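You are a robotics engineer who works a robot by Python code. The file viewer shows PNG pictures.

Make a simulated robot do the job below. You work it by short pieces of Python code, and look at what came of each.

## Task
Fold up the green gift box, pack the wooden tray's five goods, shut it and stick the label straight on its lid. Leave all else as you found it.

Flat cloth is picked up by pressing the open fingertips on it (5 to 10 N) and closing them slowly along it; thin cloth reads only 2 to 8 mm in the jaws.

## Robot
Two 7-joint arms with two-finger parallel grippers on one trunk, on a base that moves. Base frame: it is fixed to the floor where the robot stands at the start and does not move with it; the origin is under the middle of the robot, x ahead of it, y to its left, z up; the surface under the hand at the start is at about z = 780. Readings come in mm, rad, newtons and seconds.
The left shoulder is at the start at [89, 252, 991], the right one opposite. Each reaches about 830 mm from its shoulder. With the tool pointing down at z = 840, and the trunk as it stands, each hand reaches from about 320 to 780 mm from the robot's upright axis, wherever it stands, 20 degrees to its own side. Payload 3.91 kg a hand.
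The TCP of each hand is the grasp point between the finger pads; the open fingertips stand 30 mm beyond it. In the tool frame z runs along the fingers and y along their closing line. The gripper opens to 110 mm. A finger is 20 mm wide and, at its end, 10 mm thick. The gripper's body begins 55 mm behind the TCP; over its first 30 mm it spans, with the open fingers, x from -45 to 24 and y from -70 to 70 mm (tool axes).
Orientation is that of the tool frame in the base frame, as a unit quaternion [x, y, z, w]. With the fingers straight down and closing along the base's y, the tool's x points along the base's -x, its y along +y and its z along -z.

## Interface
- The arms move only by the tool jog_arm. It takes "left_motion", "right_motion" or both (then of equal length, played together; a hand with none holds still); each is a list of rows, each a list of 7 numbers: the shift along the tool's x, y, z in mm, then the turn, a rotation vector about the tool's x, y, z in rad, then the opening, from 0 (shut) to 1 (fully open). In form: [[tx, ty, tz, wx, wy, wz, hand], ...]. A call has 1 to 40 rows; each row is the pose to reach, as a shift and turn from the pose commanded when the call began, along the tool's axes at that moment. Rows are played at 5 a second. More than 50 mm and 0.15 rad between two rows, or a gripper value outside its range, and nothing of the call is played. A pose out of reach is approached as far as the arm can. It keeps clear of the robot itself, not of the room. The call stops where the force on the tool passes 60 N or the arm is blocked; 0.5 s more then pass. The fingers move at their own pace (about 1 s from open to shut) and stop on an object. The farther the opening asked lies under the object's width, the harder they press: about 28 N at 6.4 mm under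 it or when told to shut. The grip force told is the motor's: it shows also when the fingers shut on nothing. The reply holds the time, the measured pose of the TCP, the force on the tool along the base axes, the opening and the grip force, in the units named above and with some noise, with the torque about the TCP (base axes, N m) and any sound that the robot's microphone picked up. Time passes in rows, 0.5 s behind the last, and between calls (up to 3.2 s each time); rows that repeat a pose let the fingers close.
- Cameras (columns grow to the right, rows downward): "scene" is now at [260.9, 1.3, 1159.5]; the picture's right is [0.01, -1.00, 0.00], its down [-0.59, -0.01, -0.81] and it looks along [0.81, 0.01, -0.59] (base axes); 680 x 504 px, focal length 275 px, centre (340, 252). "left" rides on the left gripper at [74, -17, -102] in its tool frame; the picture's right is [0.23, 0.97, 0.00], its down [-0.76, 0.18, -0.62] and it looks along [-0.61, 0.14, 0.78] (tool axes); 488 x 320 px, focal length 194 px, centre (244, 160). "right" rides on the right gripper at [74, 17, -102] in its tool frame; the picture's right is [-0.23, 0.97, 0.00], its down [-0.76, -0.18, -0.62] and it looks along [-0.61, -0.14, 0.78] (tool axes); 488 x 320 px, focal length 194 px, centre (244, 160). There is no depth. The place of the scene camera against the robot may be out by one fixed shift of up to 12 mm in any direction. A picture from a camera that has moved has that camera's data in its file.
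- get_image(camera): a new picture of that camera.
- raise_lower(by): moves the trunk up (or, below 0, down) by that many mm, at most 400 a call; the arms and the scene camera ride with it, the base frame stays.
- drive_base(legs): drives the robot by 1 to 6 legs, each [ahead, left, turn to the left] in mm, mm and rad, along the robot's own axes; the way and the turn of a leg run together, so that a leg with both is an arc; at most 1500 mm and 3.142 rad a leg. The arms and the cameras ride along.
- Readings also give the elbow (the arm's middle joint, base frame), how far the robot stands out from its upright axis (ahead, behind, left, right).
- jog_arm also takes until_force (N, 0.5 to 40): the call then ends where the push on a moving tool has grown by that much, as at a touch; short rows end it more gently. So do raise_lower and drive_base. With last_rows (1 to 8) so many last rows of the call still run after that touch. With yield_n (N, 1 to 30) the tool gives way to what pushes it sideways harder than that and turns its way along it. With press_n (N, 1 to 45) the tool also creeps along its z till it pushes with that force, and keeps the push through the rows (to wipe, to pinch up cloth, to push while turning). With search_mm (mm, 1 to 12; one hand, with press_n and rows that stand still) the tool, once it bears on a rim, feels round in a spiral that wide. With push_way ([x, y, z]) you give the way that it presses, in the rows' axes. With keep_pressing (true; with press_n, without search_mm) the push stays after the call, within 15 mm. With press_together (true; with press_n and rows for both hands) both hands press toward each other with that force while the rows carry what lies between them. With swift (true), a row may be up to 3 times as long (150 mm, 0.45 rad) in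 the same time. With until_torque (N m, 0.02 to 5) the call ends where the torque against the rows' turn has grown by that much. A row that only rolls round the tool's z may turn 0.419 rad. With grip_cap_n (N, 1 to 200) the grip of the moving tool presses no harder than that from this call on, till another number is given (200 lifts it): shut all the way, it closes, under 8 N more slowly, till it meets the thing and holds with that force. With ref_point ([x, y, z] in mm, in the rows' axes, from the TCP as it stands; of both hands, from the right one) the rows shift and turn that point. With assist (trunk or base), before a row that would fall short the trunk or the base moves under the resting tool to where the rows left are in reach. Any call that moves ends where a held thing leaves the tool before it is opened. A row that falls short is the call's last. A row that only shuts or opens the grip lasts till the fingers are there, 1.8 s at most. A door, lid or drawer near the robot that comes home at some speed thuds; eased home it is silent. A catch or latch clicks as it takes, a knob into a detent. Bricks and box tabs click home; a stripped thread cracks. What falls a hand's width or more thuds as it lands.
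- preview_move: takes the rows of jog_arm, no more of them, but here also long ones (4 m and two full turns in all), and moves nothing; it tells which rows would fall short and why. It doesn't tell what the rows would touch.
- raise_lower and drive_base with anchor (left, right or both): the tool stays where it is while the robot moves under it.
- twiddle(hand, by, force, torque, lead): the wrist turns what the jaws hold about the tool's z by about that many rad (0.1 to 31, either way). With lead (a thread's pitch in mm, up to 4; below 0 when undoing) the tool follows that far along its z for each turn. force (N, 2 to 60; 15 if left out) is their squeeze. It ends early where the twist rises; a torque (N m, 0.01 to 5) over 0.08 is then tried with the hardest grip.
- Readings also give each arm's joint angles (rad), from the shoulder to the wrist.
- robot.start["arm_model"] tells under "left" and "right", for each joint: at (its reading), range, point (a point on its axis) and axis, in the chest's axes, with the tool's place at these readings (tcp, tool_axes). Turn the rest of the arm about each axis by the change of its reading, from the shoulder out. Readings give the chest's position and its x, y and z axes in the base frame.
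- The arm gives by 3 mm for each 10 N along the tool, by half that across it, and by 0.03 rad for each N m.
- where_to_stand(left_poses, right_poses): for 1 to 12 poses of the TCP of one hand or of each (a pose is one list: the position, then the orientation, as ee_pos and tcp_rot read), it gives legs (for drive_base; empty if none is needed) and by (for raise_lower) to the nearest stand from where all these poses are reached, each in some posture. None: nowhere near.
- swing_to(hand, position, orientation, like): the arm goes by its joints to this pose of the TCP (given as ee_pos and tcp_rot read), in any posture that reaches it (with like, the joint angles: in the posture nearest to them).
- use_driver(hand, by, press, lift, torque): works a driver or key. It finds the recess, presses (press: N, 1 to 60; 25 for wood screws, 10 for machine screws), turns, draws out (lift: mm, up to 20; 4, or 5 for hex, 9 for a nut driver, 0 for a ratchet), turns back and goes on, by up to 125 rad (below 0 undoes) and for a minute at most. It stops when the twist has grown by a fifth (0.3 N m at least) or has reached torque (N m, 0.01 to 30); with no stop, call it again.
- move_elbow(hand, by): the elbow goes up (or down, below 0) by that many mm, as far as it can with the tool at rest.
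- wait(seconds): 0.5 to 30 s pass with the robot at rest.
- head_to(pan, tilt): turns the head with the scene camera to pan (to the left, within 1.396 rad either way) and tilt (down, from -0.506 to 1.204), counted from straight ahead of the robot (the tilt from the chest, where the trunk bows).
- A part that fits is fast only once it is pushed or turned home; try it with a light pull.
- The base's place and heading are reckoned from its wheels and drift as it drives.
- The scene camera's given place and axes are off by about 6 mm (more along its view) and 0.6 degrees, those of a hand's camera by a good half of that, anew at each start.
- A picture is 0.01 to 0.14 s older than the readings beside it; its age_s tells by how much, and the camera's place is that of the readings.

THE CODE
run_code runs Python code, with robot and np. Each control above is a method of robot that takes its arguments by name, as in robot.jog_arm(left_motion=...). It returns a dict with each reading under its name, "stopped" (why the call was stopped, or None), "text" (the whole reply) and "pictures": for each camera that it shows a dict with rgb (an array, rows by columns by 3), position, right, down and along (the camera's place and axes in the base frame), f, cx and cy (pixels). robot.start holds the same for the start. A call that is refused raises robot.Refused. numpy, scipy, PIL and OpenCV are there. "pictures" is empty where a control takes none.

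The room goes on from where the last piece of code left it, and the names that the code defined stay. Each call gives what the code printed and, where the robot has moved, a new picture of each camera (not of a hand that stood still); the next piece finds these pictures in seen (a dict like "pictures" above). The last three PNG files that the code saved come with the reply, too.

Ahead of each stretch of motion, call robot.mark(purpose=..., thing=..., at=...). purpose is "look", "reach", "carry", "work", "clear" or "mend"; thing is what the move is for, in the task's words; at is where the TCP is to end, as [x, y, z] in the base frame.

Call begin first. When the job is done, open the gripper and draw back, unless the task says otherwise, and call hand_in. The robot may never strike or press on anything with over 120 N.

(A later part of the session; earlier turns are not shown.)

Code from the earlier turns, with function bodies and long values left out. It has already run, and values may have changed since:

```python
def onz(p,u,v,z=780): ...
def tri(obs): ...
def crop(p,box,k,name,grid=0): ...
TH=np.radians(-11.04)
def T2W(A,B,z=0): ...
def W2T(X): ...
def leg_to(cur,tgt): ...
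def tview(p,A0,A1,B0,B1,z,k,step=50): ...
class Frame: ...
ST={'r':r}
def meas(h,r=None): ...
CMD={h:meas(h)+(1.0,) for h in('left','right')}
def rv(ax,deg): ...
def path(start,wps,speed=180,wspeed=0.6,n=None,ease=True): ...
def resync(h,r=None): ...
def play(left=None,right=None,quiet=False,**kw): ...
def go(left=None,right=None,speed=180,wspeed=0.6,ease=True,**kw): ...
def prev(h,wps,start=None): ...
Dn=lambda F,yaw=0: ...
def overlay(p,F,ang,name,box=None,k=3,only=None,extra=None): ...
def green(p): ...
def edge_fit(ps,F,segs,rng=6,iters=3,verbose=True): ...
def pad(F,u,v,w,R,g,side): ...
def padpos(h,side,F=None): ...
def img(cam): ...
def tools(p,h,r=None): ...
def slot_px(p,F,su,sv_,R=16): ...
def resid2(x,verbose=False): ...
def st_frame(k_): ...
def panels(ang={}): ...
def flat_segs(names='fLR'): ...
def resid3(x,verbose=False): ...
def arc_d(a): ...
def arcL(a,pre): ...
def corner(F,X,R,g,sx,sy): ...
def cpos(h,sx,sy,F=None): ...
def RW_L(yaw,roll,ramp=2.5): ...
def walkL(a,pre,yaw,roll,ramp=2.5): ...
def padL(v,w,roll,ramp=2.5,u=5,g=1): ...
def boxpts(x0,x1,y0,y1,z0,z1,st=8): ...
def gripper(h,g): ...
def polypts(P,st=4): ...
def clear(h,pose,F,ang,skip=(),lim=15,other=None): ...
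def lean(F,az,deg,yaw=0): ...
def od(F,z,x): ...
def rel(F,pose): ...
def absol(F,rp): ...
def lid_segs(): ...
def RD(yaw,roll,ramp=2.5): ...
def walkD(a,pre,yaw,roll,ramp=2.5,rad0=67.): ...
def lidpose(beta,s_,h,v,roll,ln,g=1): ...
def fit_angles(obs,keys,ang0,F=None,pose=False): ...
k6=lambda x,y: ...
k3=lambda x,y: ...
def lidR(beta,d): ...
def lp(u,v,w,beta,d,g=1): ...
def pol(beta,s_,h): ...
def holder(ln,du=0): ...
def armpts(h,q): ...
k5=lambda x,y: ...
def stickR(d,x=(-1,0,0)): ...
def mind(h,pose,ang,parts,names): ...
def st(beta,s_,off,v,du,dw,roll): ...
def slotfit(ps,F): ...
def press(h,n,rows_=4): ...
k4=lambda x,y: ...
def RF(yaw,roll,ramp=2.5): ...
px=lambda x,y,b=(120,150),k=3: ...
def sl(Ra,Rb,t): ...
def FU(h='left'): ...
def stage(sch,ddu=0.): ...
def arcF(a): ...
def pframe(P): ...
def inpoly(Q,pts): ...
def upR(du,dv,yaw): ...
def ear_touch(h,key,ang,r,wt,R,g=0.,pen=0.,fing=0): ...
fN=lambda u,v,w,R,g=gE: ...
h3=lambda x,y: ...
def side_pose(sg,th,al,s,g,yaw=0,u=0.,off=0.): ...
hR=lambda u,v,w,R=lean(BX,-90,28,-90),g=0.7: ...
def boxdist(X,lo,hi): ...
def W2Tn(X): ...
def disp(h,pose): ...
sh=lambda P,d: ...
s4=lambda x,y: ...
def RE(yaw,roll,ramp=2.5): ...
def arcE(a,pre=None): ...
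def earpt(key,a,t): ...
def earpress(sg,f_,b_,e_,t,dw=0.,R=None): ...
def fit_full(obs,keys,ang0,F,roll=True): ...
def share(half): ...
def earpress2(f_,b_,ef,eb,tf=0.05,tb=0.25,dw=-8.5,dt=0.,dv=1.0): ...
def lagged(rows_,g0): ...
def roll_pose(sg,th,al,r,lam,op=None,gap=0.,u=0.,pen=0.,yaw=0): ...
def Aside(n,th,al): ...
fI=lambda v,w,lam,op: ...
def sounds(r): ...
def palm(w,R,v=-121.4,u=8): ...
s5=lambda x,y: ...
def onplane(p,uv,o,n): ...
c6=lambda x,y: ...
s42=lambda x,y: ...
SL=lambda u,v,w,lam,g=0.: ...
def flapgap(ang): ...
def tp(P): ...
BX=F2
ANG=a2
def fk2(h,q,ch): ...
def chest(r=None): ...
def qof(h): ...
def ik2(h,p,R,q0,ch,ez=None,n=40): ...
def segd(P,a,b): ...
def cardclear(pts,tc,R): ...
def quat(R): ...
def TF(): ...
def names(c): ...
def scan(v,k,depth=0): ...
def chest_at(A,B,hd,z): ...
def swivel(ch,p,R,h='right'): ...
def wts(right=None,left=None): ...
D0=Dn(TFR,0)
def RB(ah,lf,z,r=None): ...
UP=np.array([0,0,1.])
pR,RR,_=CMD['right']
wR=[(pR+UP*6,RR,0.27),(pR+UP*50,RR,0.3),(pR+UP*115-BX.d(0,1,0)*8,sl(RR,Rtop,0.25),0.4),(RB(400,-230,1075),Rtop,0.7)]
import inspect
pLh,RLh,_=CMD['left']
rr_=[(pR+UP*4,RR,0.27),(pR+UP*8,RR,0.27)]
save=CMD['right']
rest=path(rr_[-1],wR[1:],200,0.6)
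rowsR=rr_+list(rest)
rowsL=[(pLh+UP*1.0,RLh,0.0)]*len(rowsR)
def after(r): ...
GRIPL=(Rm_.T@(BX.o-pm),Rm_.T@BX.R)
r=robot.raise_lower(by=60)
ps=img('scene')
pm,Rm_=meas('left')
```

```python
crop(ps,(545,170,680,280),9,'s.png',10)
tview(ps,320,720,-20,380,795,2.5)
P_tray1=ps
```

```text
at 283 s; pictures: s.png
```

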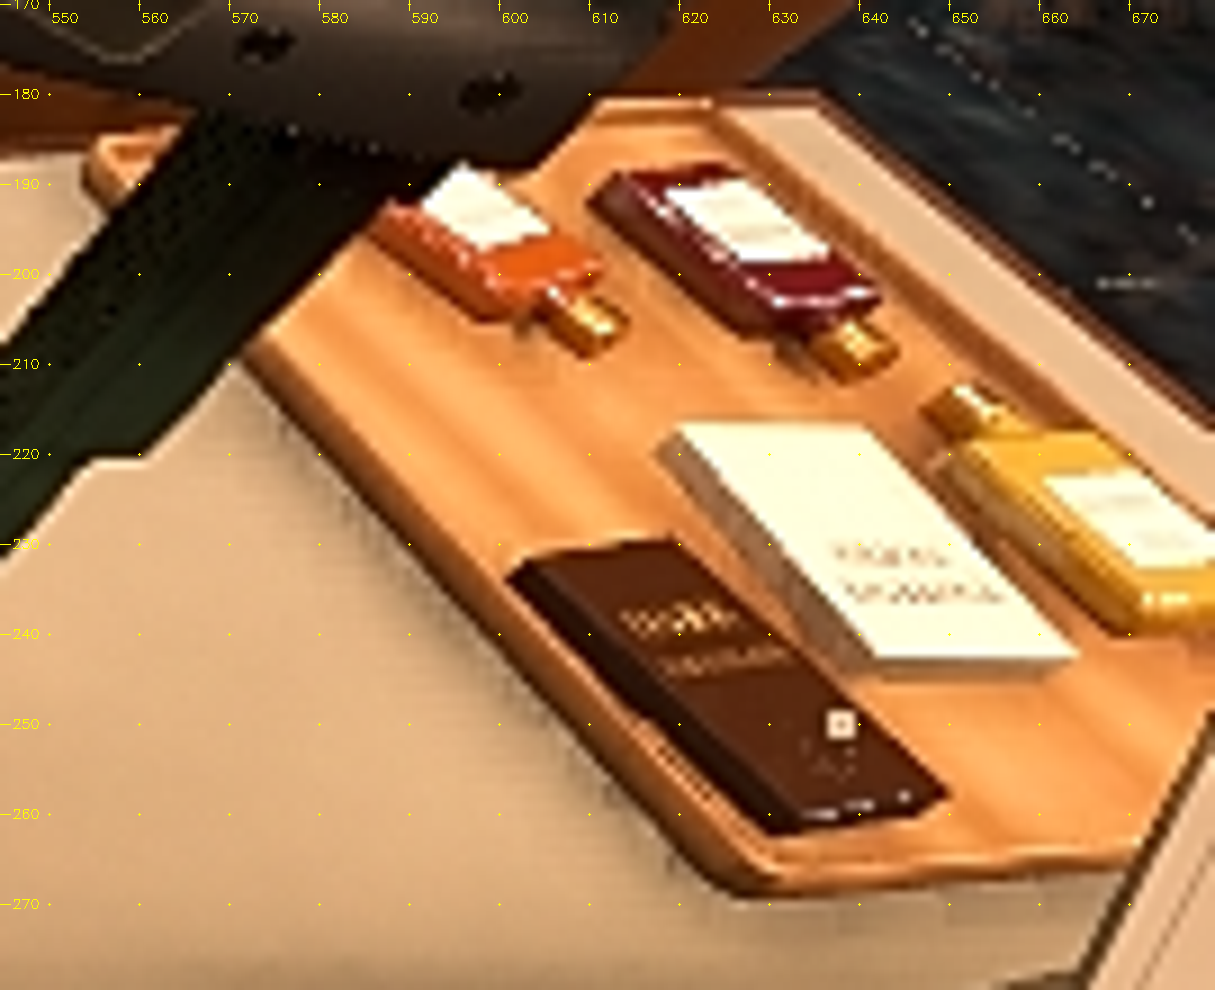

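```python
def bp(p,uv,z): return np.round(W2T(onz(p,uv[0],uv[1],z))[:2]).astype(int).tolist()
for nm,z,uvs in [('choc',802,[(603,231.5),(619,229.3),(650,257.5),(633,260.5)]),('white',805,[(619.5,216.3),(640,216.5),(664.5,242.3),(642,242.5)]),('yellow',808,[(651,218.5),(667,217.5),(673,237.5),(651,214)]),('red',808,[(613,188.7),(625,187.7),(642,202),(630,203),(641,209)]),('orange',808,[(587.5,192),(611,199),(600,202),(611,206.5)]),('tray',795,[(555,185.5),(622,180.5),(630,267),(671,264.5)]),('table corner',780,[(635,180)])]:
    print(nm,[bp(ps,uv,z) for uv in uvs])
print([bp(ps,uv,780) for uv in [(569,288),(617,374)]])
pr=img('right'); 
print([bp(pr,uv,780) for uv in [(97,98),(162,152)]])
```

```text
choc [[462, 326], [466, 278], [371, 268], [365, 317]]
white [[510, 246], [504, 189], [411, 197], [415, 256]]
yellow [[492, 170], [492, 122], [423, 167], [509, 156]]
red [[620, 186], [622, 146], [557, 143], [556, 182], [530, 169]]
orange [[612, 274], [577, 225], [567, 266], [546, 247]]
tray [[664, 337], [670, 108], [352, 330], [350, 223]]
table corner [[687, 36]]
[[316, 499], [125, 520]]
[[122, 526], [311, 507]]
at 283 s; pictures: none, as the robot has not moved
```

```python
CARD=np.array([T2W(A0+(258-A0)*t,B,780+265*t) for A0 in(120,313) for t in np.linspace(0,1,14) for B in np.linspace(90,522,23)])
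def chest_at(A,B,hd,z=1207):
    Rz=rv(UP,hd+np.degrees(TH)); return T2W(A,B,z)+Rz@np.array([25,0,0]),Rz@rv(np.array([0,1.,0]),19.3)
def swivel(ch,p,R,h='right',sws=(20,40,60)):
    sh_=ch[0]+ch[1]@np.array([20,-252 if h=='right' else 252,0]); wr=p-190*R[:,2]
    d=wr-sh_; L=np.linalg.norm(d); a_,b_=334.,308.6
    if L>a_+b_-3: return L,None
    x=(a_*a_-b_*b_+L*L)/(2*L); rr=np.sqrt(a_*a_-x*x); e=d/L
    side=np.cross(e,[0,0,1.]); side/=np.linalg.norm(side); up=np.cross(side,e)
    if h=='left': side=-side
    out=[]
    for sw in sws:
        el=sh_+x*e+rr*(np.cos(np.radians(sw))*side+np.sin(np.radians(sw))*up)
        out.append(round(min(segd(CARD,sh_,el)-65,segd(CARD,el,wr)-68)))
    return L,out
GG=[(589,164),(603,250),(457,146),(460,222),(416,297),(440,630),(380,750)]
for A,B,hd in [(-80,450,15),(-80,500,15),(-90,440,27),(-90,500,27),(-90,560,27),(-100,520,35),(-110,480,40)]:
    ch=chest_at(A,B,hd); o_=[]
    for a_,b_ in GG:
        L,c=swivel(ch,T2W(a_,b_,818),D0); o_.append(f"{L:.0f}:{c}")
    print(A,B,hd,' '.join(o_).replace(', ',','))
```

```text
-80 450 15 596:[40,70,89] 608:[40,64,80] 476:[39,66,89] 473:[44,81,99] 441:[46,69,76] 614:[32,44,46] 667:None
-80 500 15 602:[36,65,84] 607:[39,64,81] 486:[21,55,82] 475:[31,72,94] 434:[34,62,74] 582:[47,69,69] 627:[-2,13,25]
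-90 440 27 564:[52,85,105] 573:[54,82,101] 447:[44,74,98] 441:[54,91,110] 406:[58,78,80] 578:[53,80,79] 634:[-5,5,13]
-90 500 27 575:[47,80,101] 575:[52,81,100] 463:[22,60,88] 447:[34,78,102] 402:[39,69,79] 539:[62,92,95] 586:[45,61,75]
-90 560 27 591:[40,72,92] 582:[47,78,97] 485:[5,47,78] 460:[20,65,93] 406:[19,56,74] 504:[66,100,105] 541:[60,90,107]
-100 520 35 571:[48,82,102] 564:[54,85,104] 465:[11,54,85] 441:[27,73,100] 389:[29,64,79] 501:[69,99,109] 544:[61,91,108]
-110 480 40 560:[52,87,106] 556:[57,88,106] 451:[20,60,91] 431:[34,80,105] 383:[39,71,80] 512:[68,98,107] 559:[58,86,98]
at 283 s; pictures: none, as the robot has not moved
```

```python
def boxframe(h='left',grip=None):
    grip=grip or GRIPL; pm,Rm_=meas(h); Rb=Rm_@grip[1]
    return Frame(pm+Rm_@grip[0],np.arctan2(Rb[1,0],Rb[0,0])),Rb
Fb,Rb=boxframe()
tgt=RB(538,-97,Fb.o[2]); dv=tgt-Fb.o; print(np.round(dv),np.round(Rb,3))
PLc=(CMD['left'][0]+dv,CMD['left'][1],0.0)
robot.mark(purpose='carry',thing='green gift box',at=[float(x) for x in PLc[0]])
prev('left',[PLc])
r=go(left=[PLc],speed=170)
cur=np.array(r['robot x, y, heading']); t_=T2W(-95,495,0); goal=np.array([t_[0],t_[1],TH+np.radians(30)])
print(leg_to(cur,goal))
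Fb,Rb=boxframe(); print(np.round(W2T(Fb.o)))
ps=img('scene'); overlay(ps,Fb,ANG,'s.png',(200,70,500,340),4)
```

```text
[  64. -193.    0.] [[ 1.   0.2 -0. ]
 [-0.2  1.   0. ]
 [ 0.   0.   1. ]]
left every row is in reach
  !! off left 2.9 0.007
 left: tcp[112.4 -53.8  80.2] tip[124.6 -53.8  52.8] F[-0.5  0.1 -0.5] T[0.16, 0.03, 0.01] w9.0 g28.0 q[1.24, 0.2, -1.16, 1.49, 0.52, -1.53, 1.06] elbT[ 167.8 1368.4 1005.2]
[-111.08850270191715, -576.7184875534996, 0.5119144261781248]
[402. 984. 824.]
at 285 s; pictures: scene, left, s.png
```

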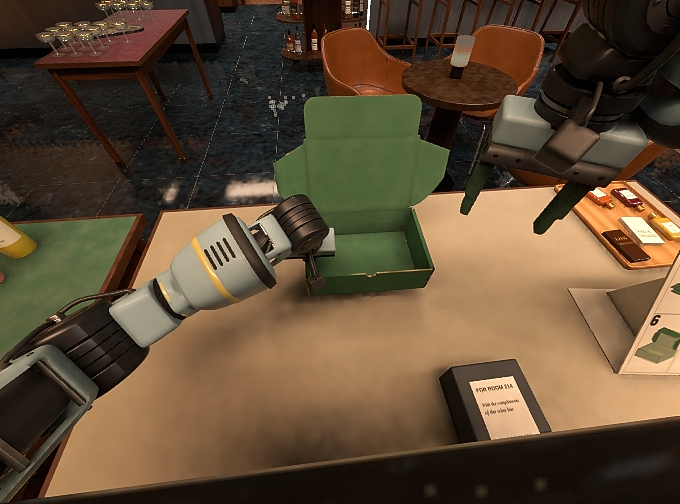

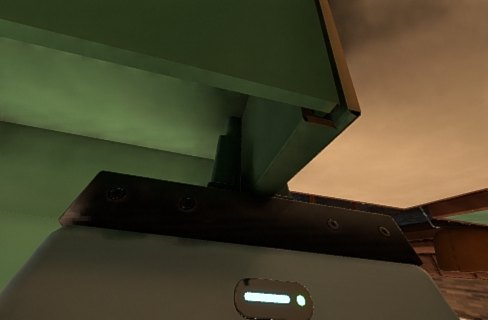

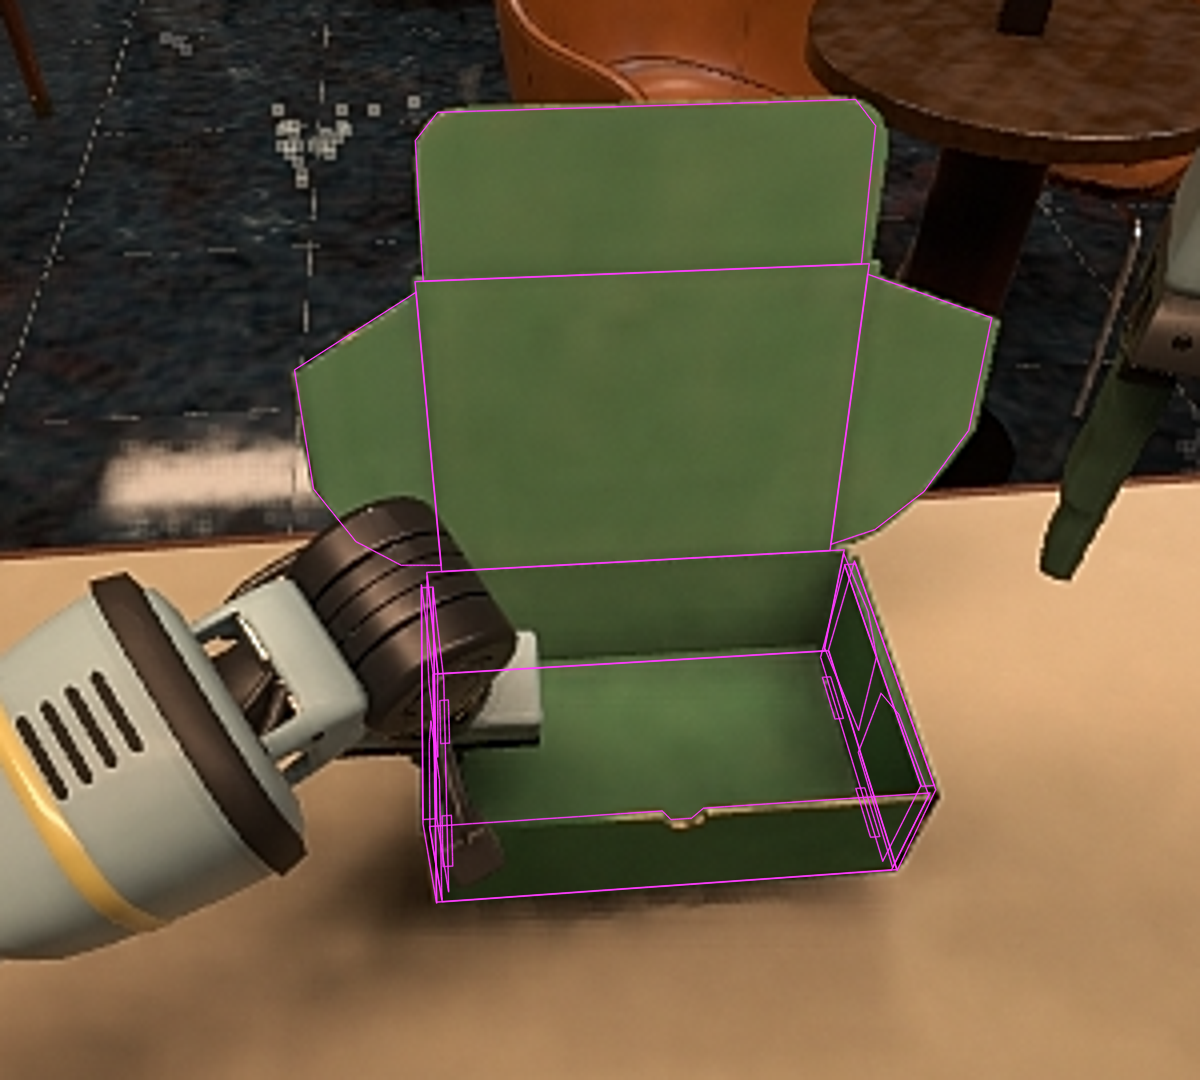

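```python
leg=[float(x) for x in leg_to(cur,goal)]
fake={'robot x, y, heading':goal}
robot.mark(purpose='carry',thing='green gift box',at=[float(x) for x in RB(545,24,860,fake)])
r=robot.drive_base(legs=[leg]); after(r)
Fb,Rb=boxframe(); print(np.round(W2T(Fb.o)),np.degrees(Fb.yaw-TH))
print(r['text'][-300:])
```

```text
stopped: None [] | robot [-96. 481.] 29.3 chest [ -76.  497. 1209.] 19.3 [-458.0, 56.0] [568.0, 280.0, 363.0, 562.0]
left tcpT [367. 773. 859.] F [0.2, 0.4, -0.6] T [0.09, 0.07, 0.01] w 9.0 elb [  31.  891. 1001.] [ 1.2  0.2 -1.2  1.5  0.5 -1.5  1.1]
right tcpT [ 359.  473. 1126.] F [0.0, 0.4, 0.0] T [0.01, 0.0, -0.01] w 76.9 elb [ 382.  196. 1178.] [ 1.7  0.9 -1.   2.1 -1.4  2.  -1.4]
[420. 664. 823.] 28.50643923040345
 1177.9]
trunk travel left (down, up): [-458.0, 56.0]
robot x, y, heading: [322.4, -29.4, 0.319]
stands out: [568.0, 280.0, 363.0, 562.0]
chest position: [345.5, -17.8, 1208.8]
chest axes: [[0.8972, 0.2925, -0.3308], [-0.31, 0.9507, -0.0003], [0.3145, 0.1028, 0.9437]]
head pan, tilt: [-0.099, 0.901]
at 291 s; pictures: scene, right, left
```

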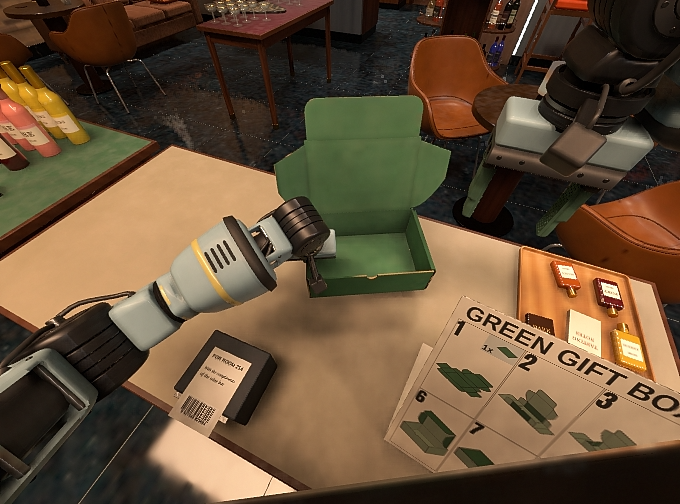

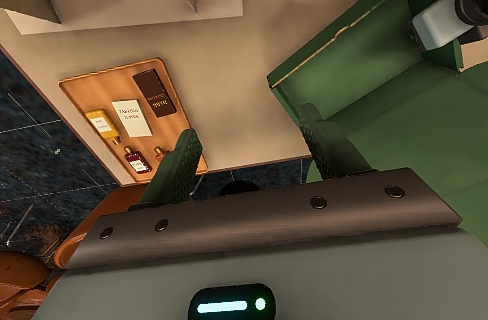

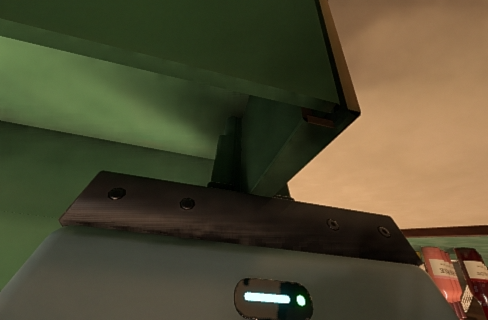

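```python
ps=img('scene'); pr=img('right'); PS_t,PR_t=ps,pr
crop(ps,(500,230,680,400),7,'s.png',10)
crop(pr,(0,0,260,200),6,'r.png',10)
crop(ps,(370,270,530,490),6,'s2.png',10)
```

```text
at 291 s; pictures: s.png, r.png, s2.png
```

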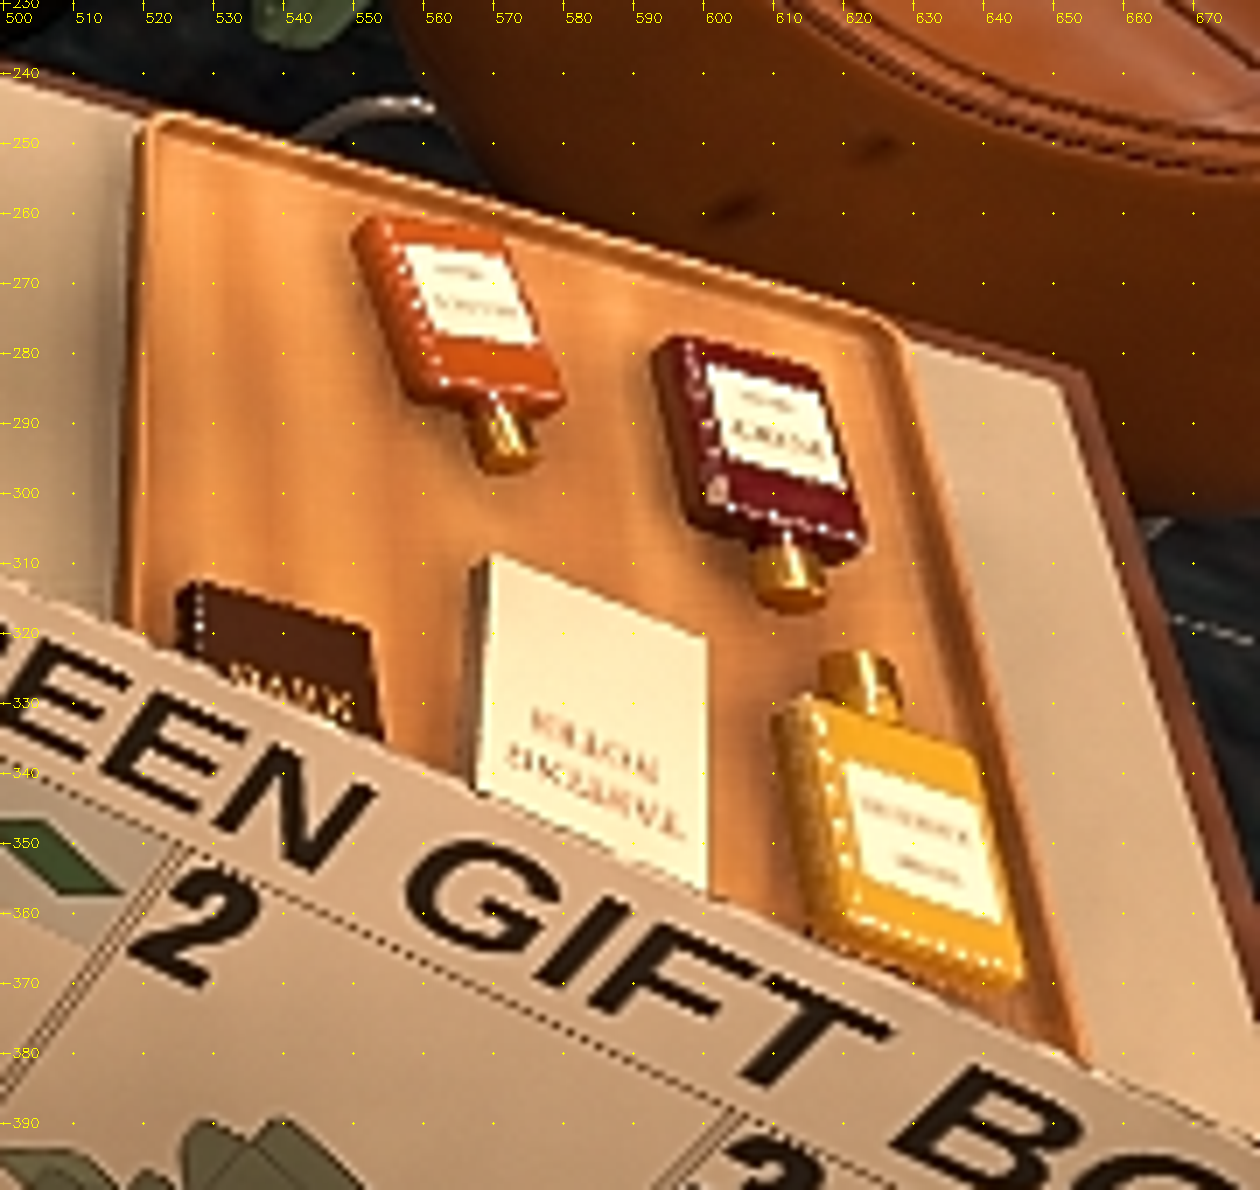

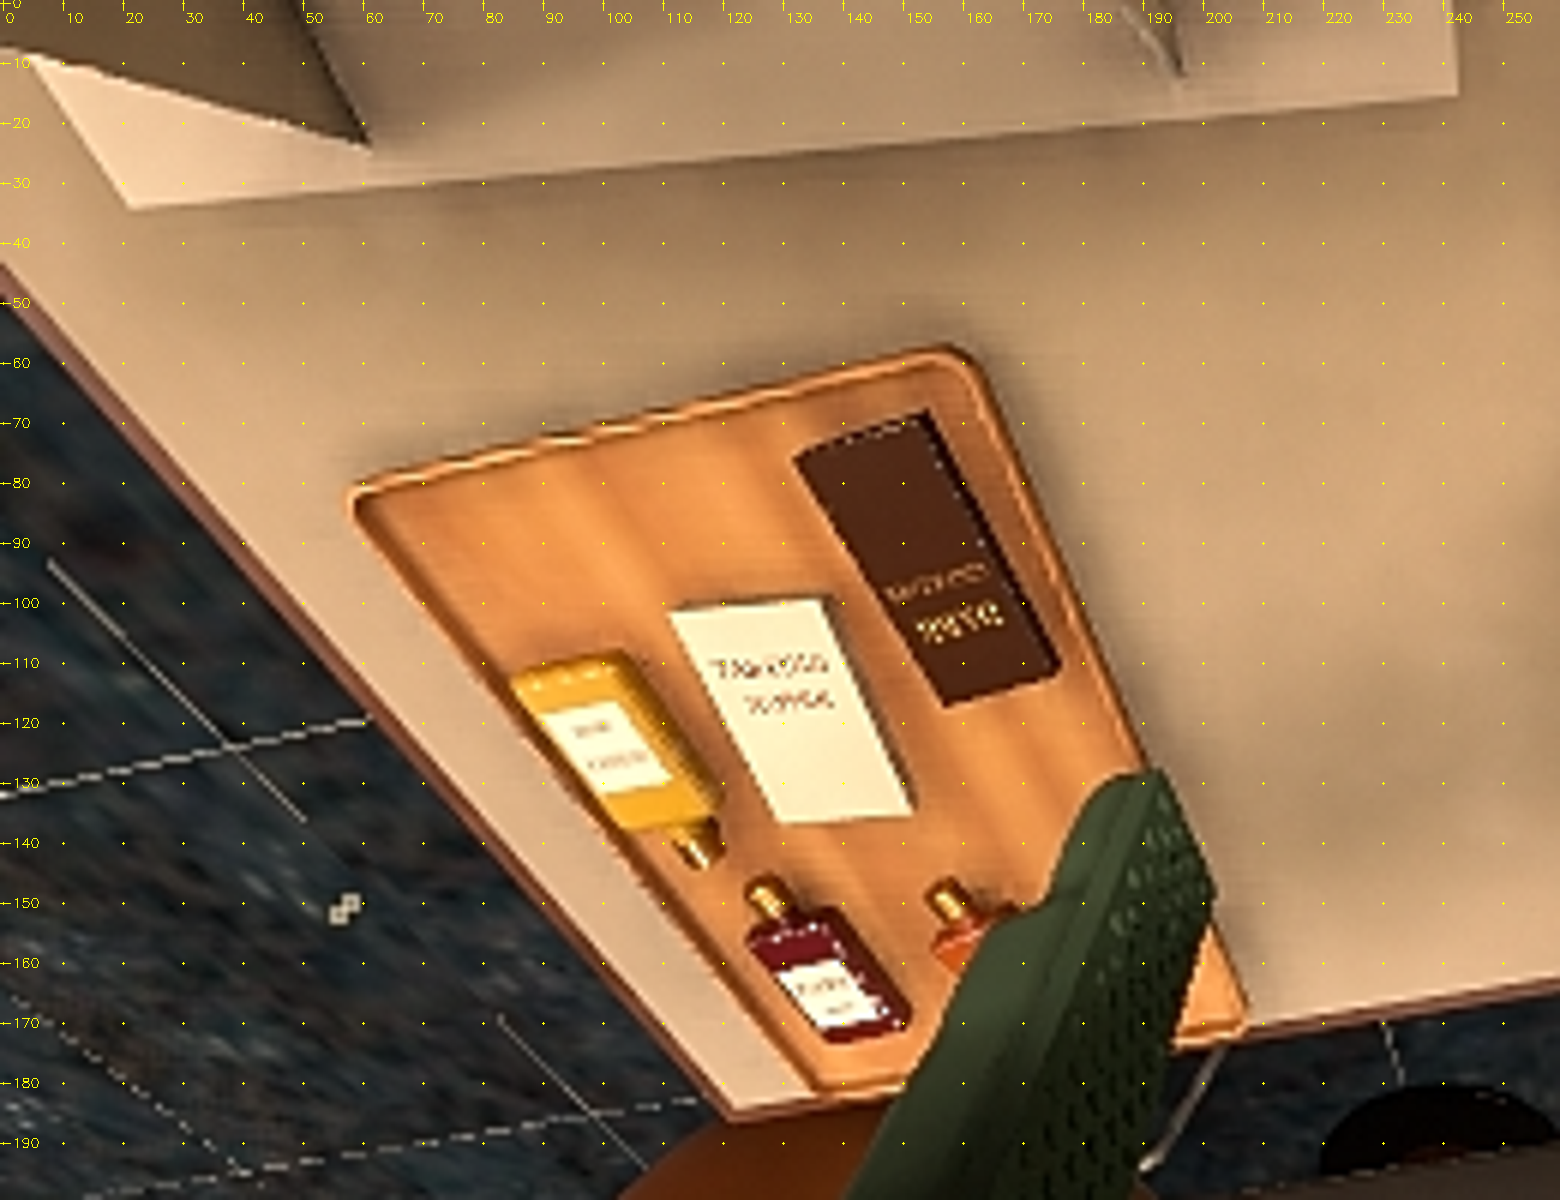

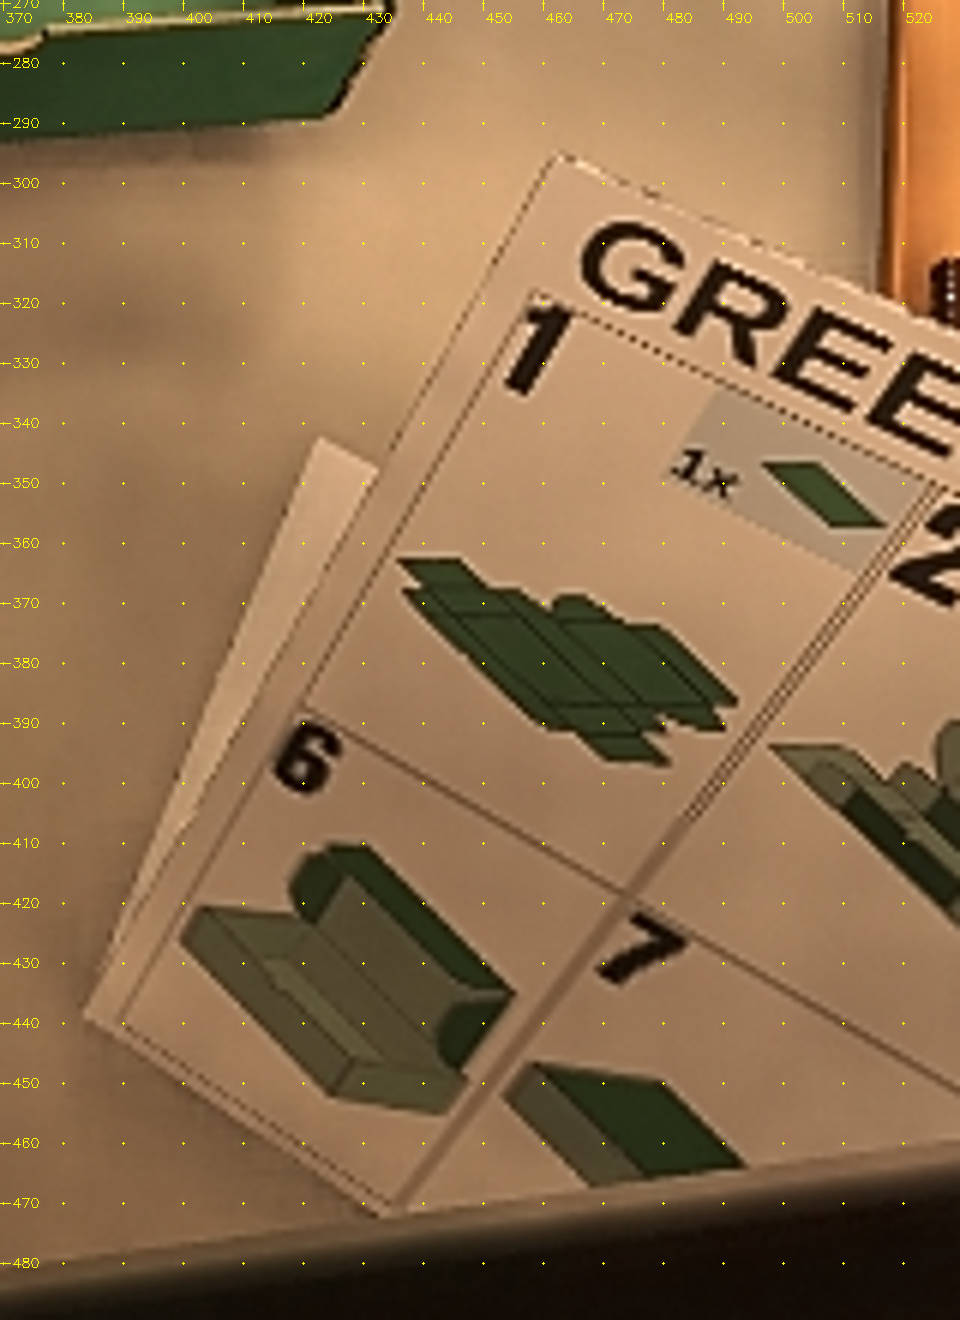

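```python
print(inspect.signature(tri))
def tri2(a,b,pa=None,pb=None):
    pa=pa or ps; pb=pb or pr
    o1,o2=np.array(pa['position']),np.array(pb['position'])
    def rr(p,uv):
        d=np.array(p['along'])+np.array(p['right'])*(uv[0]-p['cx'])/p['f']+np.array(p['down'])*(uv[1]-p['cy'])/p['f']; return d/np.linalg.norm(d)
    d1,d2=rr(pa,a),rr(pb,b); t=np.linalg.lstsq(np.c_[d1,-d2],o2-o1,rcond=None)[0]
    X1,X2=o1+t[0]*d1,o2+t[1]*d2
    return np.round(W2T((X1+X2)/2)).astype(int).tolist(),round(np.linalg.norm(X1-X2),1)
for nm,a_,b_ in [('card foot back-left',(422.5,342.3),(242.5,15.5)),('table far right',(654,282.5),(121,186.3)),('notes far left',(570,308.5),(152,135.2)),('notes far right',(600.5,320.7),(129.5,136.7)),('choc far left',(528,312.8),(176,111)),('choc far right',(552,319),(157,117)),('yellow label near right',(643,361.5),(90,118.8)),('yellow label far right',(638.5,345.5),(99,131.3)),('yellow label far left',(620.3,338.3),(111.5,129.3)),('yellow label near left',(622.5,353.7),(103,116.5)),('red label near right',(620.5,299),(129,161.3)),('red label near left',(602.7,292.3),(139.5,159.5)),('red label far left',(600.5,281.5),(145,169)),('tray far left',(520,247),(207.5,170.5))]:
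    print(nm,tri2(a_,b_),bp(ps,a_,780),bp(pr,b_,780))
print('card front left',bp(ps,(383.5,439),780),bp(ps,(433,472.5),780),'foot',bp(pr,(21,34.3),782),bp(pr,(242.5,15.5),782))
FL=onz(ps,383.5,439,780); BL=onz(pr,242.5,15.5,782); e=BL-FL; e[2]=0; e/=np.linalg.norm(e); nn=np.cross(e,UP)
print(np.round(W2T(onplane(ps,(462,294.5),FL,nn))), [bp(ps,(462,294.5),z) for z in (1000,1020,1045,1060)],[bp(ps,(680,393),z) for z in (1000,1020,1045,1060)])
```

```text
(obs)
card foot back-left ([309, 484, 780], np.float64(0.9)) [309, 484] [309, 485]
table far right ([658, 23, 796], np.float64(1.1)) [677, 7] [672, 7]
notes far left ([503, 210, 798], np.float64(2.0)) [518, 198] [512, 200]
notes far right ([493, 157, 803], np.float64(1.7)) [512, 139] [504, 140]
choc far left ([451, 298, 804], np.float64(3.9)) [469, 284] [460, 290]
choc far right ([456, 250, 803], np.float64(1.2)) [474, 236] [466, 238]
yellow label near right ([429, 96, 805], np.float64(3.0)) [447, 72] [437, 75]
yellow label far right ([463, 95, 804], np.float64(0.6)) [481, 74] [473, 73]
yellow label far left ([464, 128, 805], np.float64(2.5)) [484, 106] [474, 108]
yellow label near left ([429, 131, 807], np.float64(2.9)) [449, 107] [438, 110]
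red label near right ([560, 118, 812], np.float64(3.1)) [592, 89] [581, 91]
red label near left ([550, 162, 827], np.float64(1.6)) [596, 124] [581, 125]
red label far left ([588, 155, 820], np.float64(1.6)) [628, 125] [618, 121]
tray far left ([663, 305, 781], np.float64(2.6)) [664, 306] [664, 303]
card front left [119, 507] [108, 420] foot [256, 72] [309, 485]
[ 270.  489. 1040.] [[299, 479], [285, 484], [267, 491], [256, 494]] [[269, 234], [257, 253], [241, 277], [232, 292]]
at 291 s; pictures: none, as the robot has not moved
```

```python
def cardpts():
    e=np.array([-53,-413.])/416.4; out=[]
    for s_ in np.linspace(0,420,22):
        for t in np.linspace(0,1,14):
            for b0 in ([119,507],[309,485]):
                xy=np.array(b0)*(1-t)+np.array([270,489])*t+e*s_; out.append(T2W(xy[0],xy[1],780+265*t))
    return np.array(out)
CARD=cardpts()
# test: previous left move, in the chest frame (same trunk height)
ch=chest(); q1=np.array([1.0,0.8,-1.1,2.1,0.6,-1.5,1.1])
qn=qof('left'); pts,tc,Rt,_=fk2('left',qn,ch)
x,y,hd=ST['r']['robot x, y, heading']; Rz=rv(UP,np.degrees(hd+0.181))
back=tc-Rz@dv; q=qn.copy()
for t in np.linspace(0,1,10): q,e1,e2,pp=ik2('left',tc+(back-tc)*t,Rt,q,ch)
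print(np.round(q,2),pp[3][2],'(was 1016, q~',q1,')')
def follow(h,rows_,q=None,ch=None,ez=None):
    q=qof(h) if q is None else q; ch=ch or chest(); out=[]
    for P_ in rows_:
        q,e1,e2,pts=ik2(h,P_[0],P_[1],q,ch,ez); out.append((q.copy(),e1,e2,pts,cardclear(pts,P_[0],P_[1])))
    return out
def show(out,every=1):
    for i,(q,e1,e2,pts,c) in enumerate(out):
        if i%every==0 or i==len(out)-1: print(i,np.round(q,2).tolist(),round(e1),round(e2),'elb',np.round(W2T(pts[3])).astype(int).tolist(),c)
q0=qof('right'); pR,RR,_=CMD['right']
for up in (0,80,140):
    q,e1,e2,pts=ik2('right',pR,RR,q0,ch,ez=1178+up,n=100); print('UP',up,np.round(q,2),np.round(W2T(pts[3])))
    rows_=path(CMD['right'],[(T2W(540,260,1040),D0,0.6),(T2W(600,225,900),D0,0.6),(T2W(600,225,818),D0,0.6)],200,0.6)
    show(follow('right',rows_,q),4)
```

```text
[ 1.   0.8 -1.1  2.1  0.6 -1.5  1.1] 1013.1955021111139 (was 1016, q~ [ 1.   0.8 -1.1  2.1  0.6 -1.5  1.1] )
UP 0 [ 1.7  0.8 -1.   2.1 -1.4  2.  -1.4] [ 384.  196. 1178.]
0 [1.75, 0.94, -1.0, 2.12, -1.44, 1.99, -1.49] 0 0 elb [375, 169, 1184] [82, 133, 111, 149, 105]
4 [1.63, 1.24, -0.97, 1.95, -1.53, 1.91, -1.96] 0 0 elb [326, 81, 1183] [80, 107, 168, 170, 190]
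8 [1.51, 1.31, -1.03, 1.62, -1.66, 1.74, -2.36] 0 0 elb [310, 63, 1175] [73, 92, 234, 211, 275]
12 [1.34, 1.18, -1.12, 1.26, -1.74, 1.44, -2.59] 0 0 elb [326, 91, 1132] [45, 69, 271, 241, 311]
15 [1.24, 1.09, -1.15, 1.12, -1.76, 1.28, -2.64] 0 0 elb [329, 111, 1102] [25, 53, 259, 229, 302]
UP 80 [ 2.1  0.9 -1.5  2.1 -1.3  1.7 -1.5] [ 371.  167. 1258.]
0 [2.15, 1.02, -1.48, 2.12, -1.33, 1.74, -1.54] 0 0 elb [362, 146, 1252] [119, 180, 111, 149, 105]
4 [2.09, 1.29, -1.52, 1.95, -1.44, 1.76, -1.98] 0 0 elb [318, 71, 1226] [107, 140, 168, 170, 190]
8 [1.98, 1.34, -1.59, 1.62, -1.55, 1.61, -2.35] 0 0 elb [309, 59, 1209] [97, 120, 234, 211, 275]
12 [1.73, 1.2, -1.7, 1.26, -1.54, 1.28, -2.58] 0 0 elb [335, 94, 1173] [74, 104, 271, 241, 311]
15 [1.59, 1.11, -1.73, 1.12, -1.5, 1.11, -2.63] 0 0 elb [345, 116, 1143] [55, 88, 259, 229, 302]
UP 140 [ 2.5  0.9 -1.9  2.1 -1.2  1.5 -1.5] [ 351.  161. 1318.]
0 [2.5, 1.0, -1.9, 2.12, -1.24, 1.55, -1.6] 0 0 elb [345, 140, 1308] [143, 221, 111, 149, 105]
4 [2.48, 1.27, -1.97, 1.95, -1.37, 1.64, -2.0] 0 0 elb [311, 69, 1260] [126, 167, 168, 170, 190]
8 [2.35, 1.32, -2.06, 1.62, -1.47, 1.51, -2.36] 0 0 elb [307, 61, 1237] [114, 144, 234, 211, 275]
12 [2.03, 1.16, -2.14, 1.26, -1.37, 1.15, -2.6] 0 0 elb [343, 103, 1205] [94, 133, 271, 241, 311]
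15 [1.83, 1.07, -2.14, 1.12, -1.29, 0.98, -2.66] 0 0 elb [357, 129, 1172] [74, 115, 259, 229, 302]
at 291 s; pictures: none, as the robot has not moved
```

```python
pL,RL_,_=CMD['left']
Pdn=(pL-UP*44,RL_,0.0)
robot.mark(purpose='carry',thing='green gift box',at=[float(x) for x in Pdn[0]])
r=go(left=[Pdn],speed=70)
print(r['left_ft_force'],r['left_torque'])
Fb,Rb=boxframe(); print(np.round(W2T(Fb.o),1),np.degrees(Fb.yaw-TH),np.round(Rb[2],3))
```

```text
left: tcp[  75.4 -385.2   39.1] tip[  85.8 -379.7   11.5] F[1.5 2.6 7.6] T[-0.26, 0.62, -0.07] w9.0 g27.4 q[1.18, 0.18, -1.17, 1.41, 0.49, -1.44, 1.04] elbT[ 26.6 877.5 992.9]
[2.0, 2.3, 7.6] [-0.13, 0.66, -0.07]
[421.6 663.9 783.5] 28.312729228497055 [ 0. -0.  1.]
at 292 s; pictures: scene, left
```

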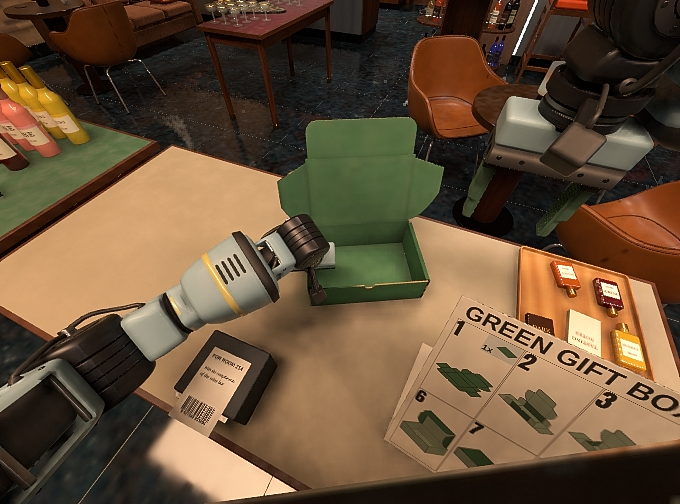

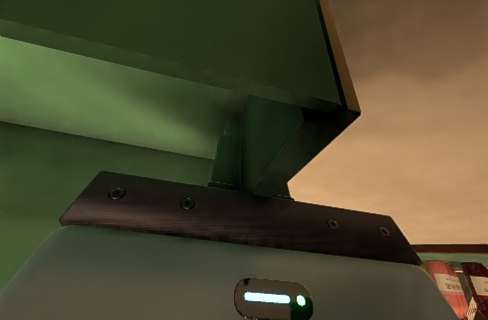

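```python
BX=Frame(np.array([Fb.o[0],Fb.o[1],780.]),Fb.yaw)
pL,RL_,_=CMD['left']
first=[(pL+UP*2,RL_,0.25),(pL+UP*5,RL_,0.25)]
Lwait=(BX.p(-40,290,165),RL_,0.25)
rowsL=first+list(path(first[-1],[(pL+UP*55,RL_,0.25),(pL+UP*100+BX.d(-4,25,0),RL_,0.25),Lwait],200,0.6))
show(follow('left',rowsL),4)
robot.mark(purpose='clear',thing='green gift box',at=[float(x) for x in Lwait[0]])
r=play(left=rowsL)
robot.mark(purpose='reach',thing='orange bottle on the wooden tray',at=[float(x) for x in T2W(600,225,818)])
r=robot.move_elbow(hand='right',by=140); after(r)
ps=img('scene'); overlay(ps,BX,ANG,'s.png',(250,100,480,330),5)
```

```text
0 [1.18, 0.18, -1.18, 1.41, 0.47, -1.43, 1.05] 0 0 elb [26, 878, 990] [357, 182, 175, 216, 248]
4 [1.27, 0.24, -1.1, 1.6, 0.57, -1.64, 1.05] 0 0 elb [31, 905, 1018] [383, 196, 189, 222, 261]
8 [1.21, 0.59, -0.97, 1.94, 0.72, -1.69, 0.99] 0 0 elb [-58, 983, 1030] [449, 300, 292, 321, 334]
9 [1.19, 0.67, -0.93, 2.0, 0.75, -1.67, 0.97] 0 0 elb [-84, 997, 1034] [456, 324, 315, 344, 354]
 left: tcp[-39.6 288.  165.4] tip[-27.4 288.  138. ] F[ 0.1  0.4 -0.2] T[-0.03, -0.0, 0.02] w27.0 g0.1 q[1.18, 0.67, -0.93, 2.0, 0.74, -1.67, 0.97] elbT[ -83.   993.2 1034.7]
stopped: None [] | robot [-96. 481.] 29.3 chest [ -76.  496. 1208.] 19.3 [-458.0, 56.0] [527.0, 280.0, 519.0, 571.0]
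left tcpT [250. 899. 946.] F [0.4, -0.2, -0.5] T [0.02, 0.02, -0.01] w 27.0 elb [ -81.  998. 1040.] [ 1.2  0.7 -0.9  2.   0.8 -1.7  1. ]
right tcpT [ 359.  472. 1126.] F [0.1, 0.8, -0.1] T [-0.01, -0.03, 0.01] w 76.9 elb [ 351.  162. 1319.] [ 2.5  0.9 -1.9  2.1 -1.2  1.5 -1.5]
at 296 s; pictures: scene, left, s.png
```

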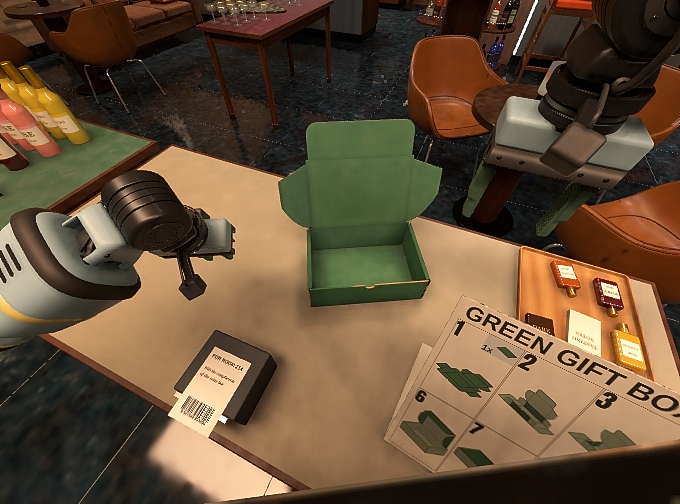

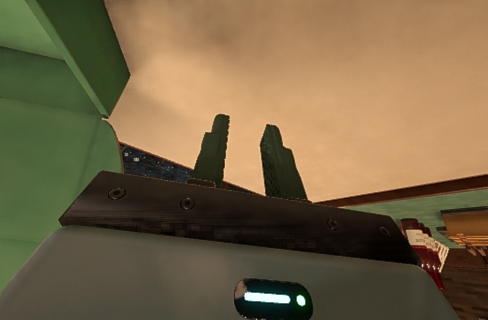

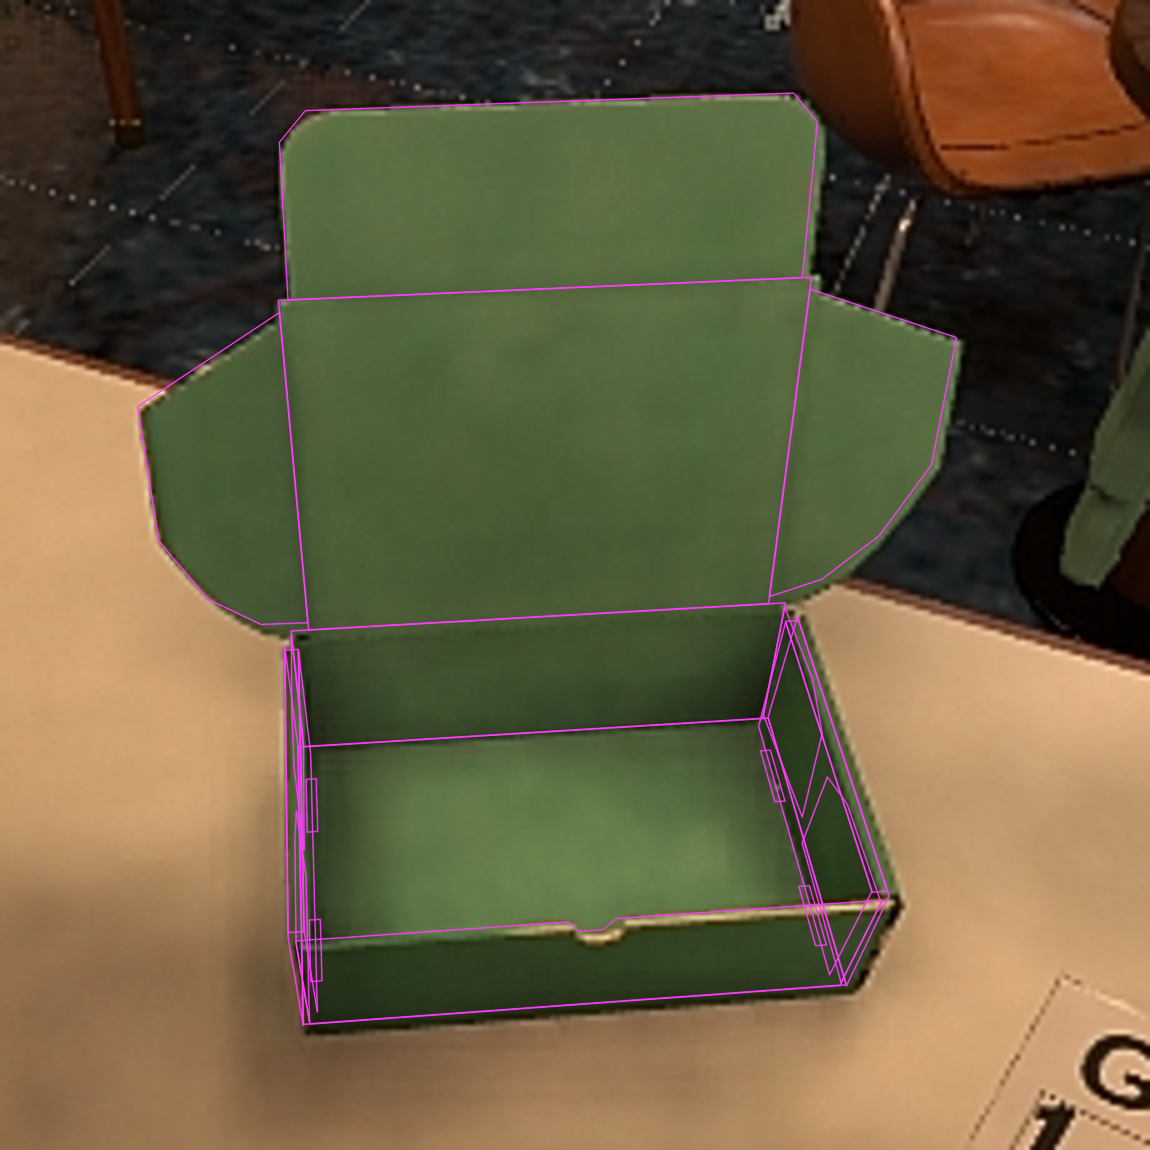

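```python
def DT(yaw): return rv(UP,yaw)@D0
q0=qof('right')
cur_=CMD['right']; q=q0
tour=[('orange',(590,222),12,66),('red',(572,133),4,0),('yellow',(447,108),0,-66),('notes',(457,188),-6,34),('choc',(410,262),2,-36)]
RBx=Dn(BX,0)
for nm,(a_,b_),yw,v_ in tour:
    g_=T2W(a_,b_,818); b_p=BX.p(0,v_,36)
    rows_=path(cur_,[((cur_[0]+g_)/2*np.array([1,1,0])+UP*985,sl(cur_[1],DT(yw),0.5),0.6),(g_+UP*90,DT(yw),0.6),(g_,DT(yw),0.6)],200,0.6)
    o_=follow('right',rows_,q); q=o_[-1][0]; print(nm,'pick',np.round(q,2),round(o_[-1][1]),np.min([x[4] for x in o_],0),np.round(W2T(o_[-1][3][3])))
    rows_=path(rows_[-1],[(g_+UP*90,DT(yw),0.6),((g_+b_p)/2+UP*135,sl(DT(yw),RBx,0.5),0.6),(b_p+UP*110,RBx,0.6),(b_p,RBx,0.6),(b_p+UP*110,RBx,0.6)],200,0.6)
    o_=follow('right',rows_,q); q=o_[-1][0]; print('   place',np.round(q,2),round(max(x[1] for x in o_)),np.min([x[4] for x in o_],0),np.round(W2T(o_[-1][3][3])))
    cur_=rows_[-1]
```

```text
orange pick [ 1.9  1.1 -2.2  1.2 -1.3  1.  -2.8] 0 [ 76 115  88  92  92] [ 352.  119. 1175.]
   place [ 2.   0.1 -2.   1.3 -1.4  1.2 -2.1] 0 [ 51  46 118  90 168] [ 363.  431. 1215.]
red pick [ 1.9  1.2 -2.3  1.2 -1.3  0.9 -2.9] 0 [ 79 106 107  80 156] [ 324.   77. 1183.]
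   place [ 2.   0.3 -2.   1.4 -1.4  1.2 -2.1] 0 [ 65  67 113  83 159] [ 383.  378. 1227.]
yellow pick [ 2.3  1.7 -2.5  1.7 -1.7  1.  -2.6] 0 [ 67  37  83  55 118] [ 211.  -12. 1167.]
   place [ 2.1  0.5 -2.1  1.5 -1.4  1.1 -2.2] 0 [ 70  40 102  71 132] [ 392.  330. 1240.]
notes pick [ 2.2  1.5 -2.5  1.8 -1.7  0.9 -2.2] 0 [ 76  68 107  77 143] [ 273.   25. 1195.]
   place [ 2.   0.2 -2.1  1.3 -1.3  1.2 -2.1] 0 [ 66  60  76  46 118] [ 371.  410. 1233.]
choc pick [ 2.2  1.4 -2.5  2.  -1.8  0.9 -2. ] 0 [87 72 63 38 99] [ 299.   49. 1202.]
   place [ 2.1  0.4 -2.1  1.4 -1.3  1.1 -2.1] 0 [ 77  73  72  42 107] [ 387.  356. 1244.]
at 296 s; pictures: none, as the robot has not moved
```

```python
wps=[(T2W(455,370,1075),sl(CMD['right'][1],DT(10),0.5),0.68),(T2W(560,240,935),DT(10),0.66)]
rows_=path(CMD['right'],wps,220,0.6)
o_=follow('right',rows_); show(o_,3)
prev('right',rows_)
robot.mark(purpose='reach',thing='orange bottle on the wooden tray',at=[float(x) for x in T2W(590,222,818)])
r=play(right=rows_)
pr=img('right'); PR_a=pr; crop(pr,(60,0,400,200),4,'r.png',10)
```

```text
0 [2.5, 0.98, -1.92, 2.11, -1.24, 1.53, -1.61] 0 0 elb [346, 144, 1309] [143, 218, 107, 144, 103]
3 [2.44, 1.19, -1.99, 1.99, -1.37, 1.55, -1.97] 0 0 elb [327, 91, 1267] [128, 178, 143, 143, 166]
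6 [2.32, 1.3, -2.08, 1.76, -1.49, 1.44, -2.35] 0 0 elb [313, 66, 1234] [112, 144, 197, 170, 230]
9 [2.17, 1.28, -2.14, 1.52, -1.48, 1.26, -2.6] 0 0 elb [319, 71, 1217] [101, 132, 235, 205, 266]
right every row is in reach
  !! off right 2.8 0.009
 right: tcp[ -77.2 -437.6  156.4] tip[ -77.1 -437.5  126.4] F[0.5 0.4 0.9] T[-0.03, -0.01, 0.01] w73.3 g0.1 q[2.16, 1.28, -2.13, 1.52, -1.48, 1.26, -2.6] elbT[ 320.6   71.  1218.4]
at 299 s; pictures: scene, right, r.png
```

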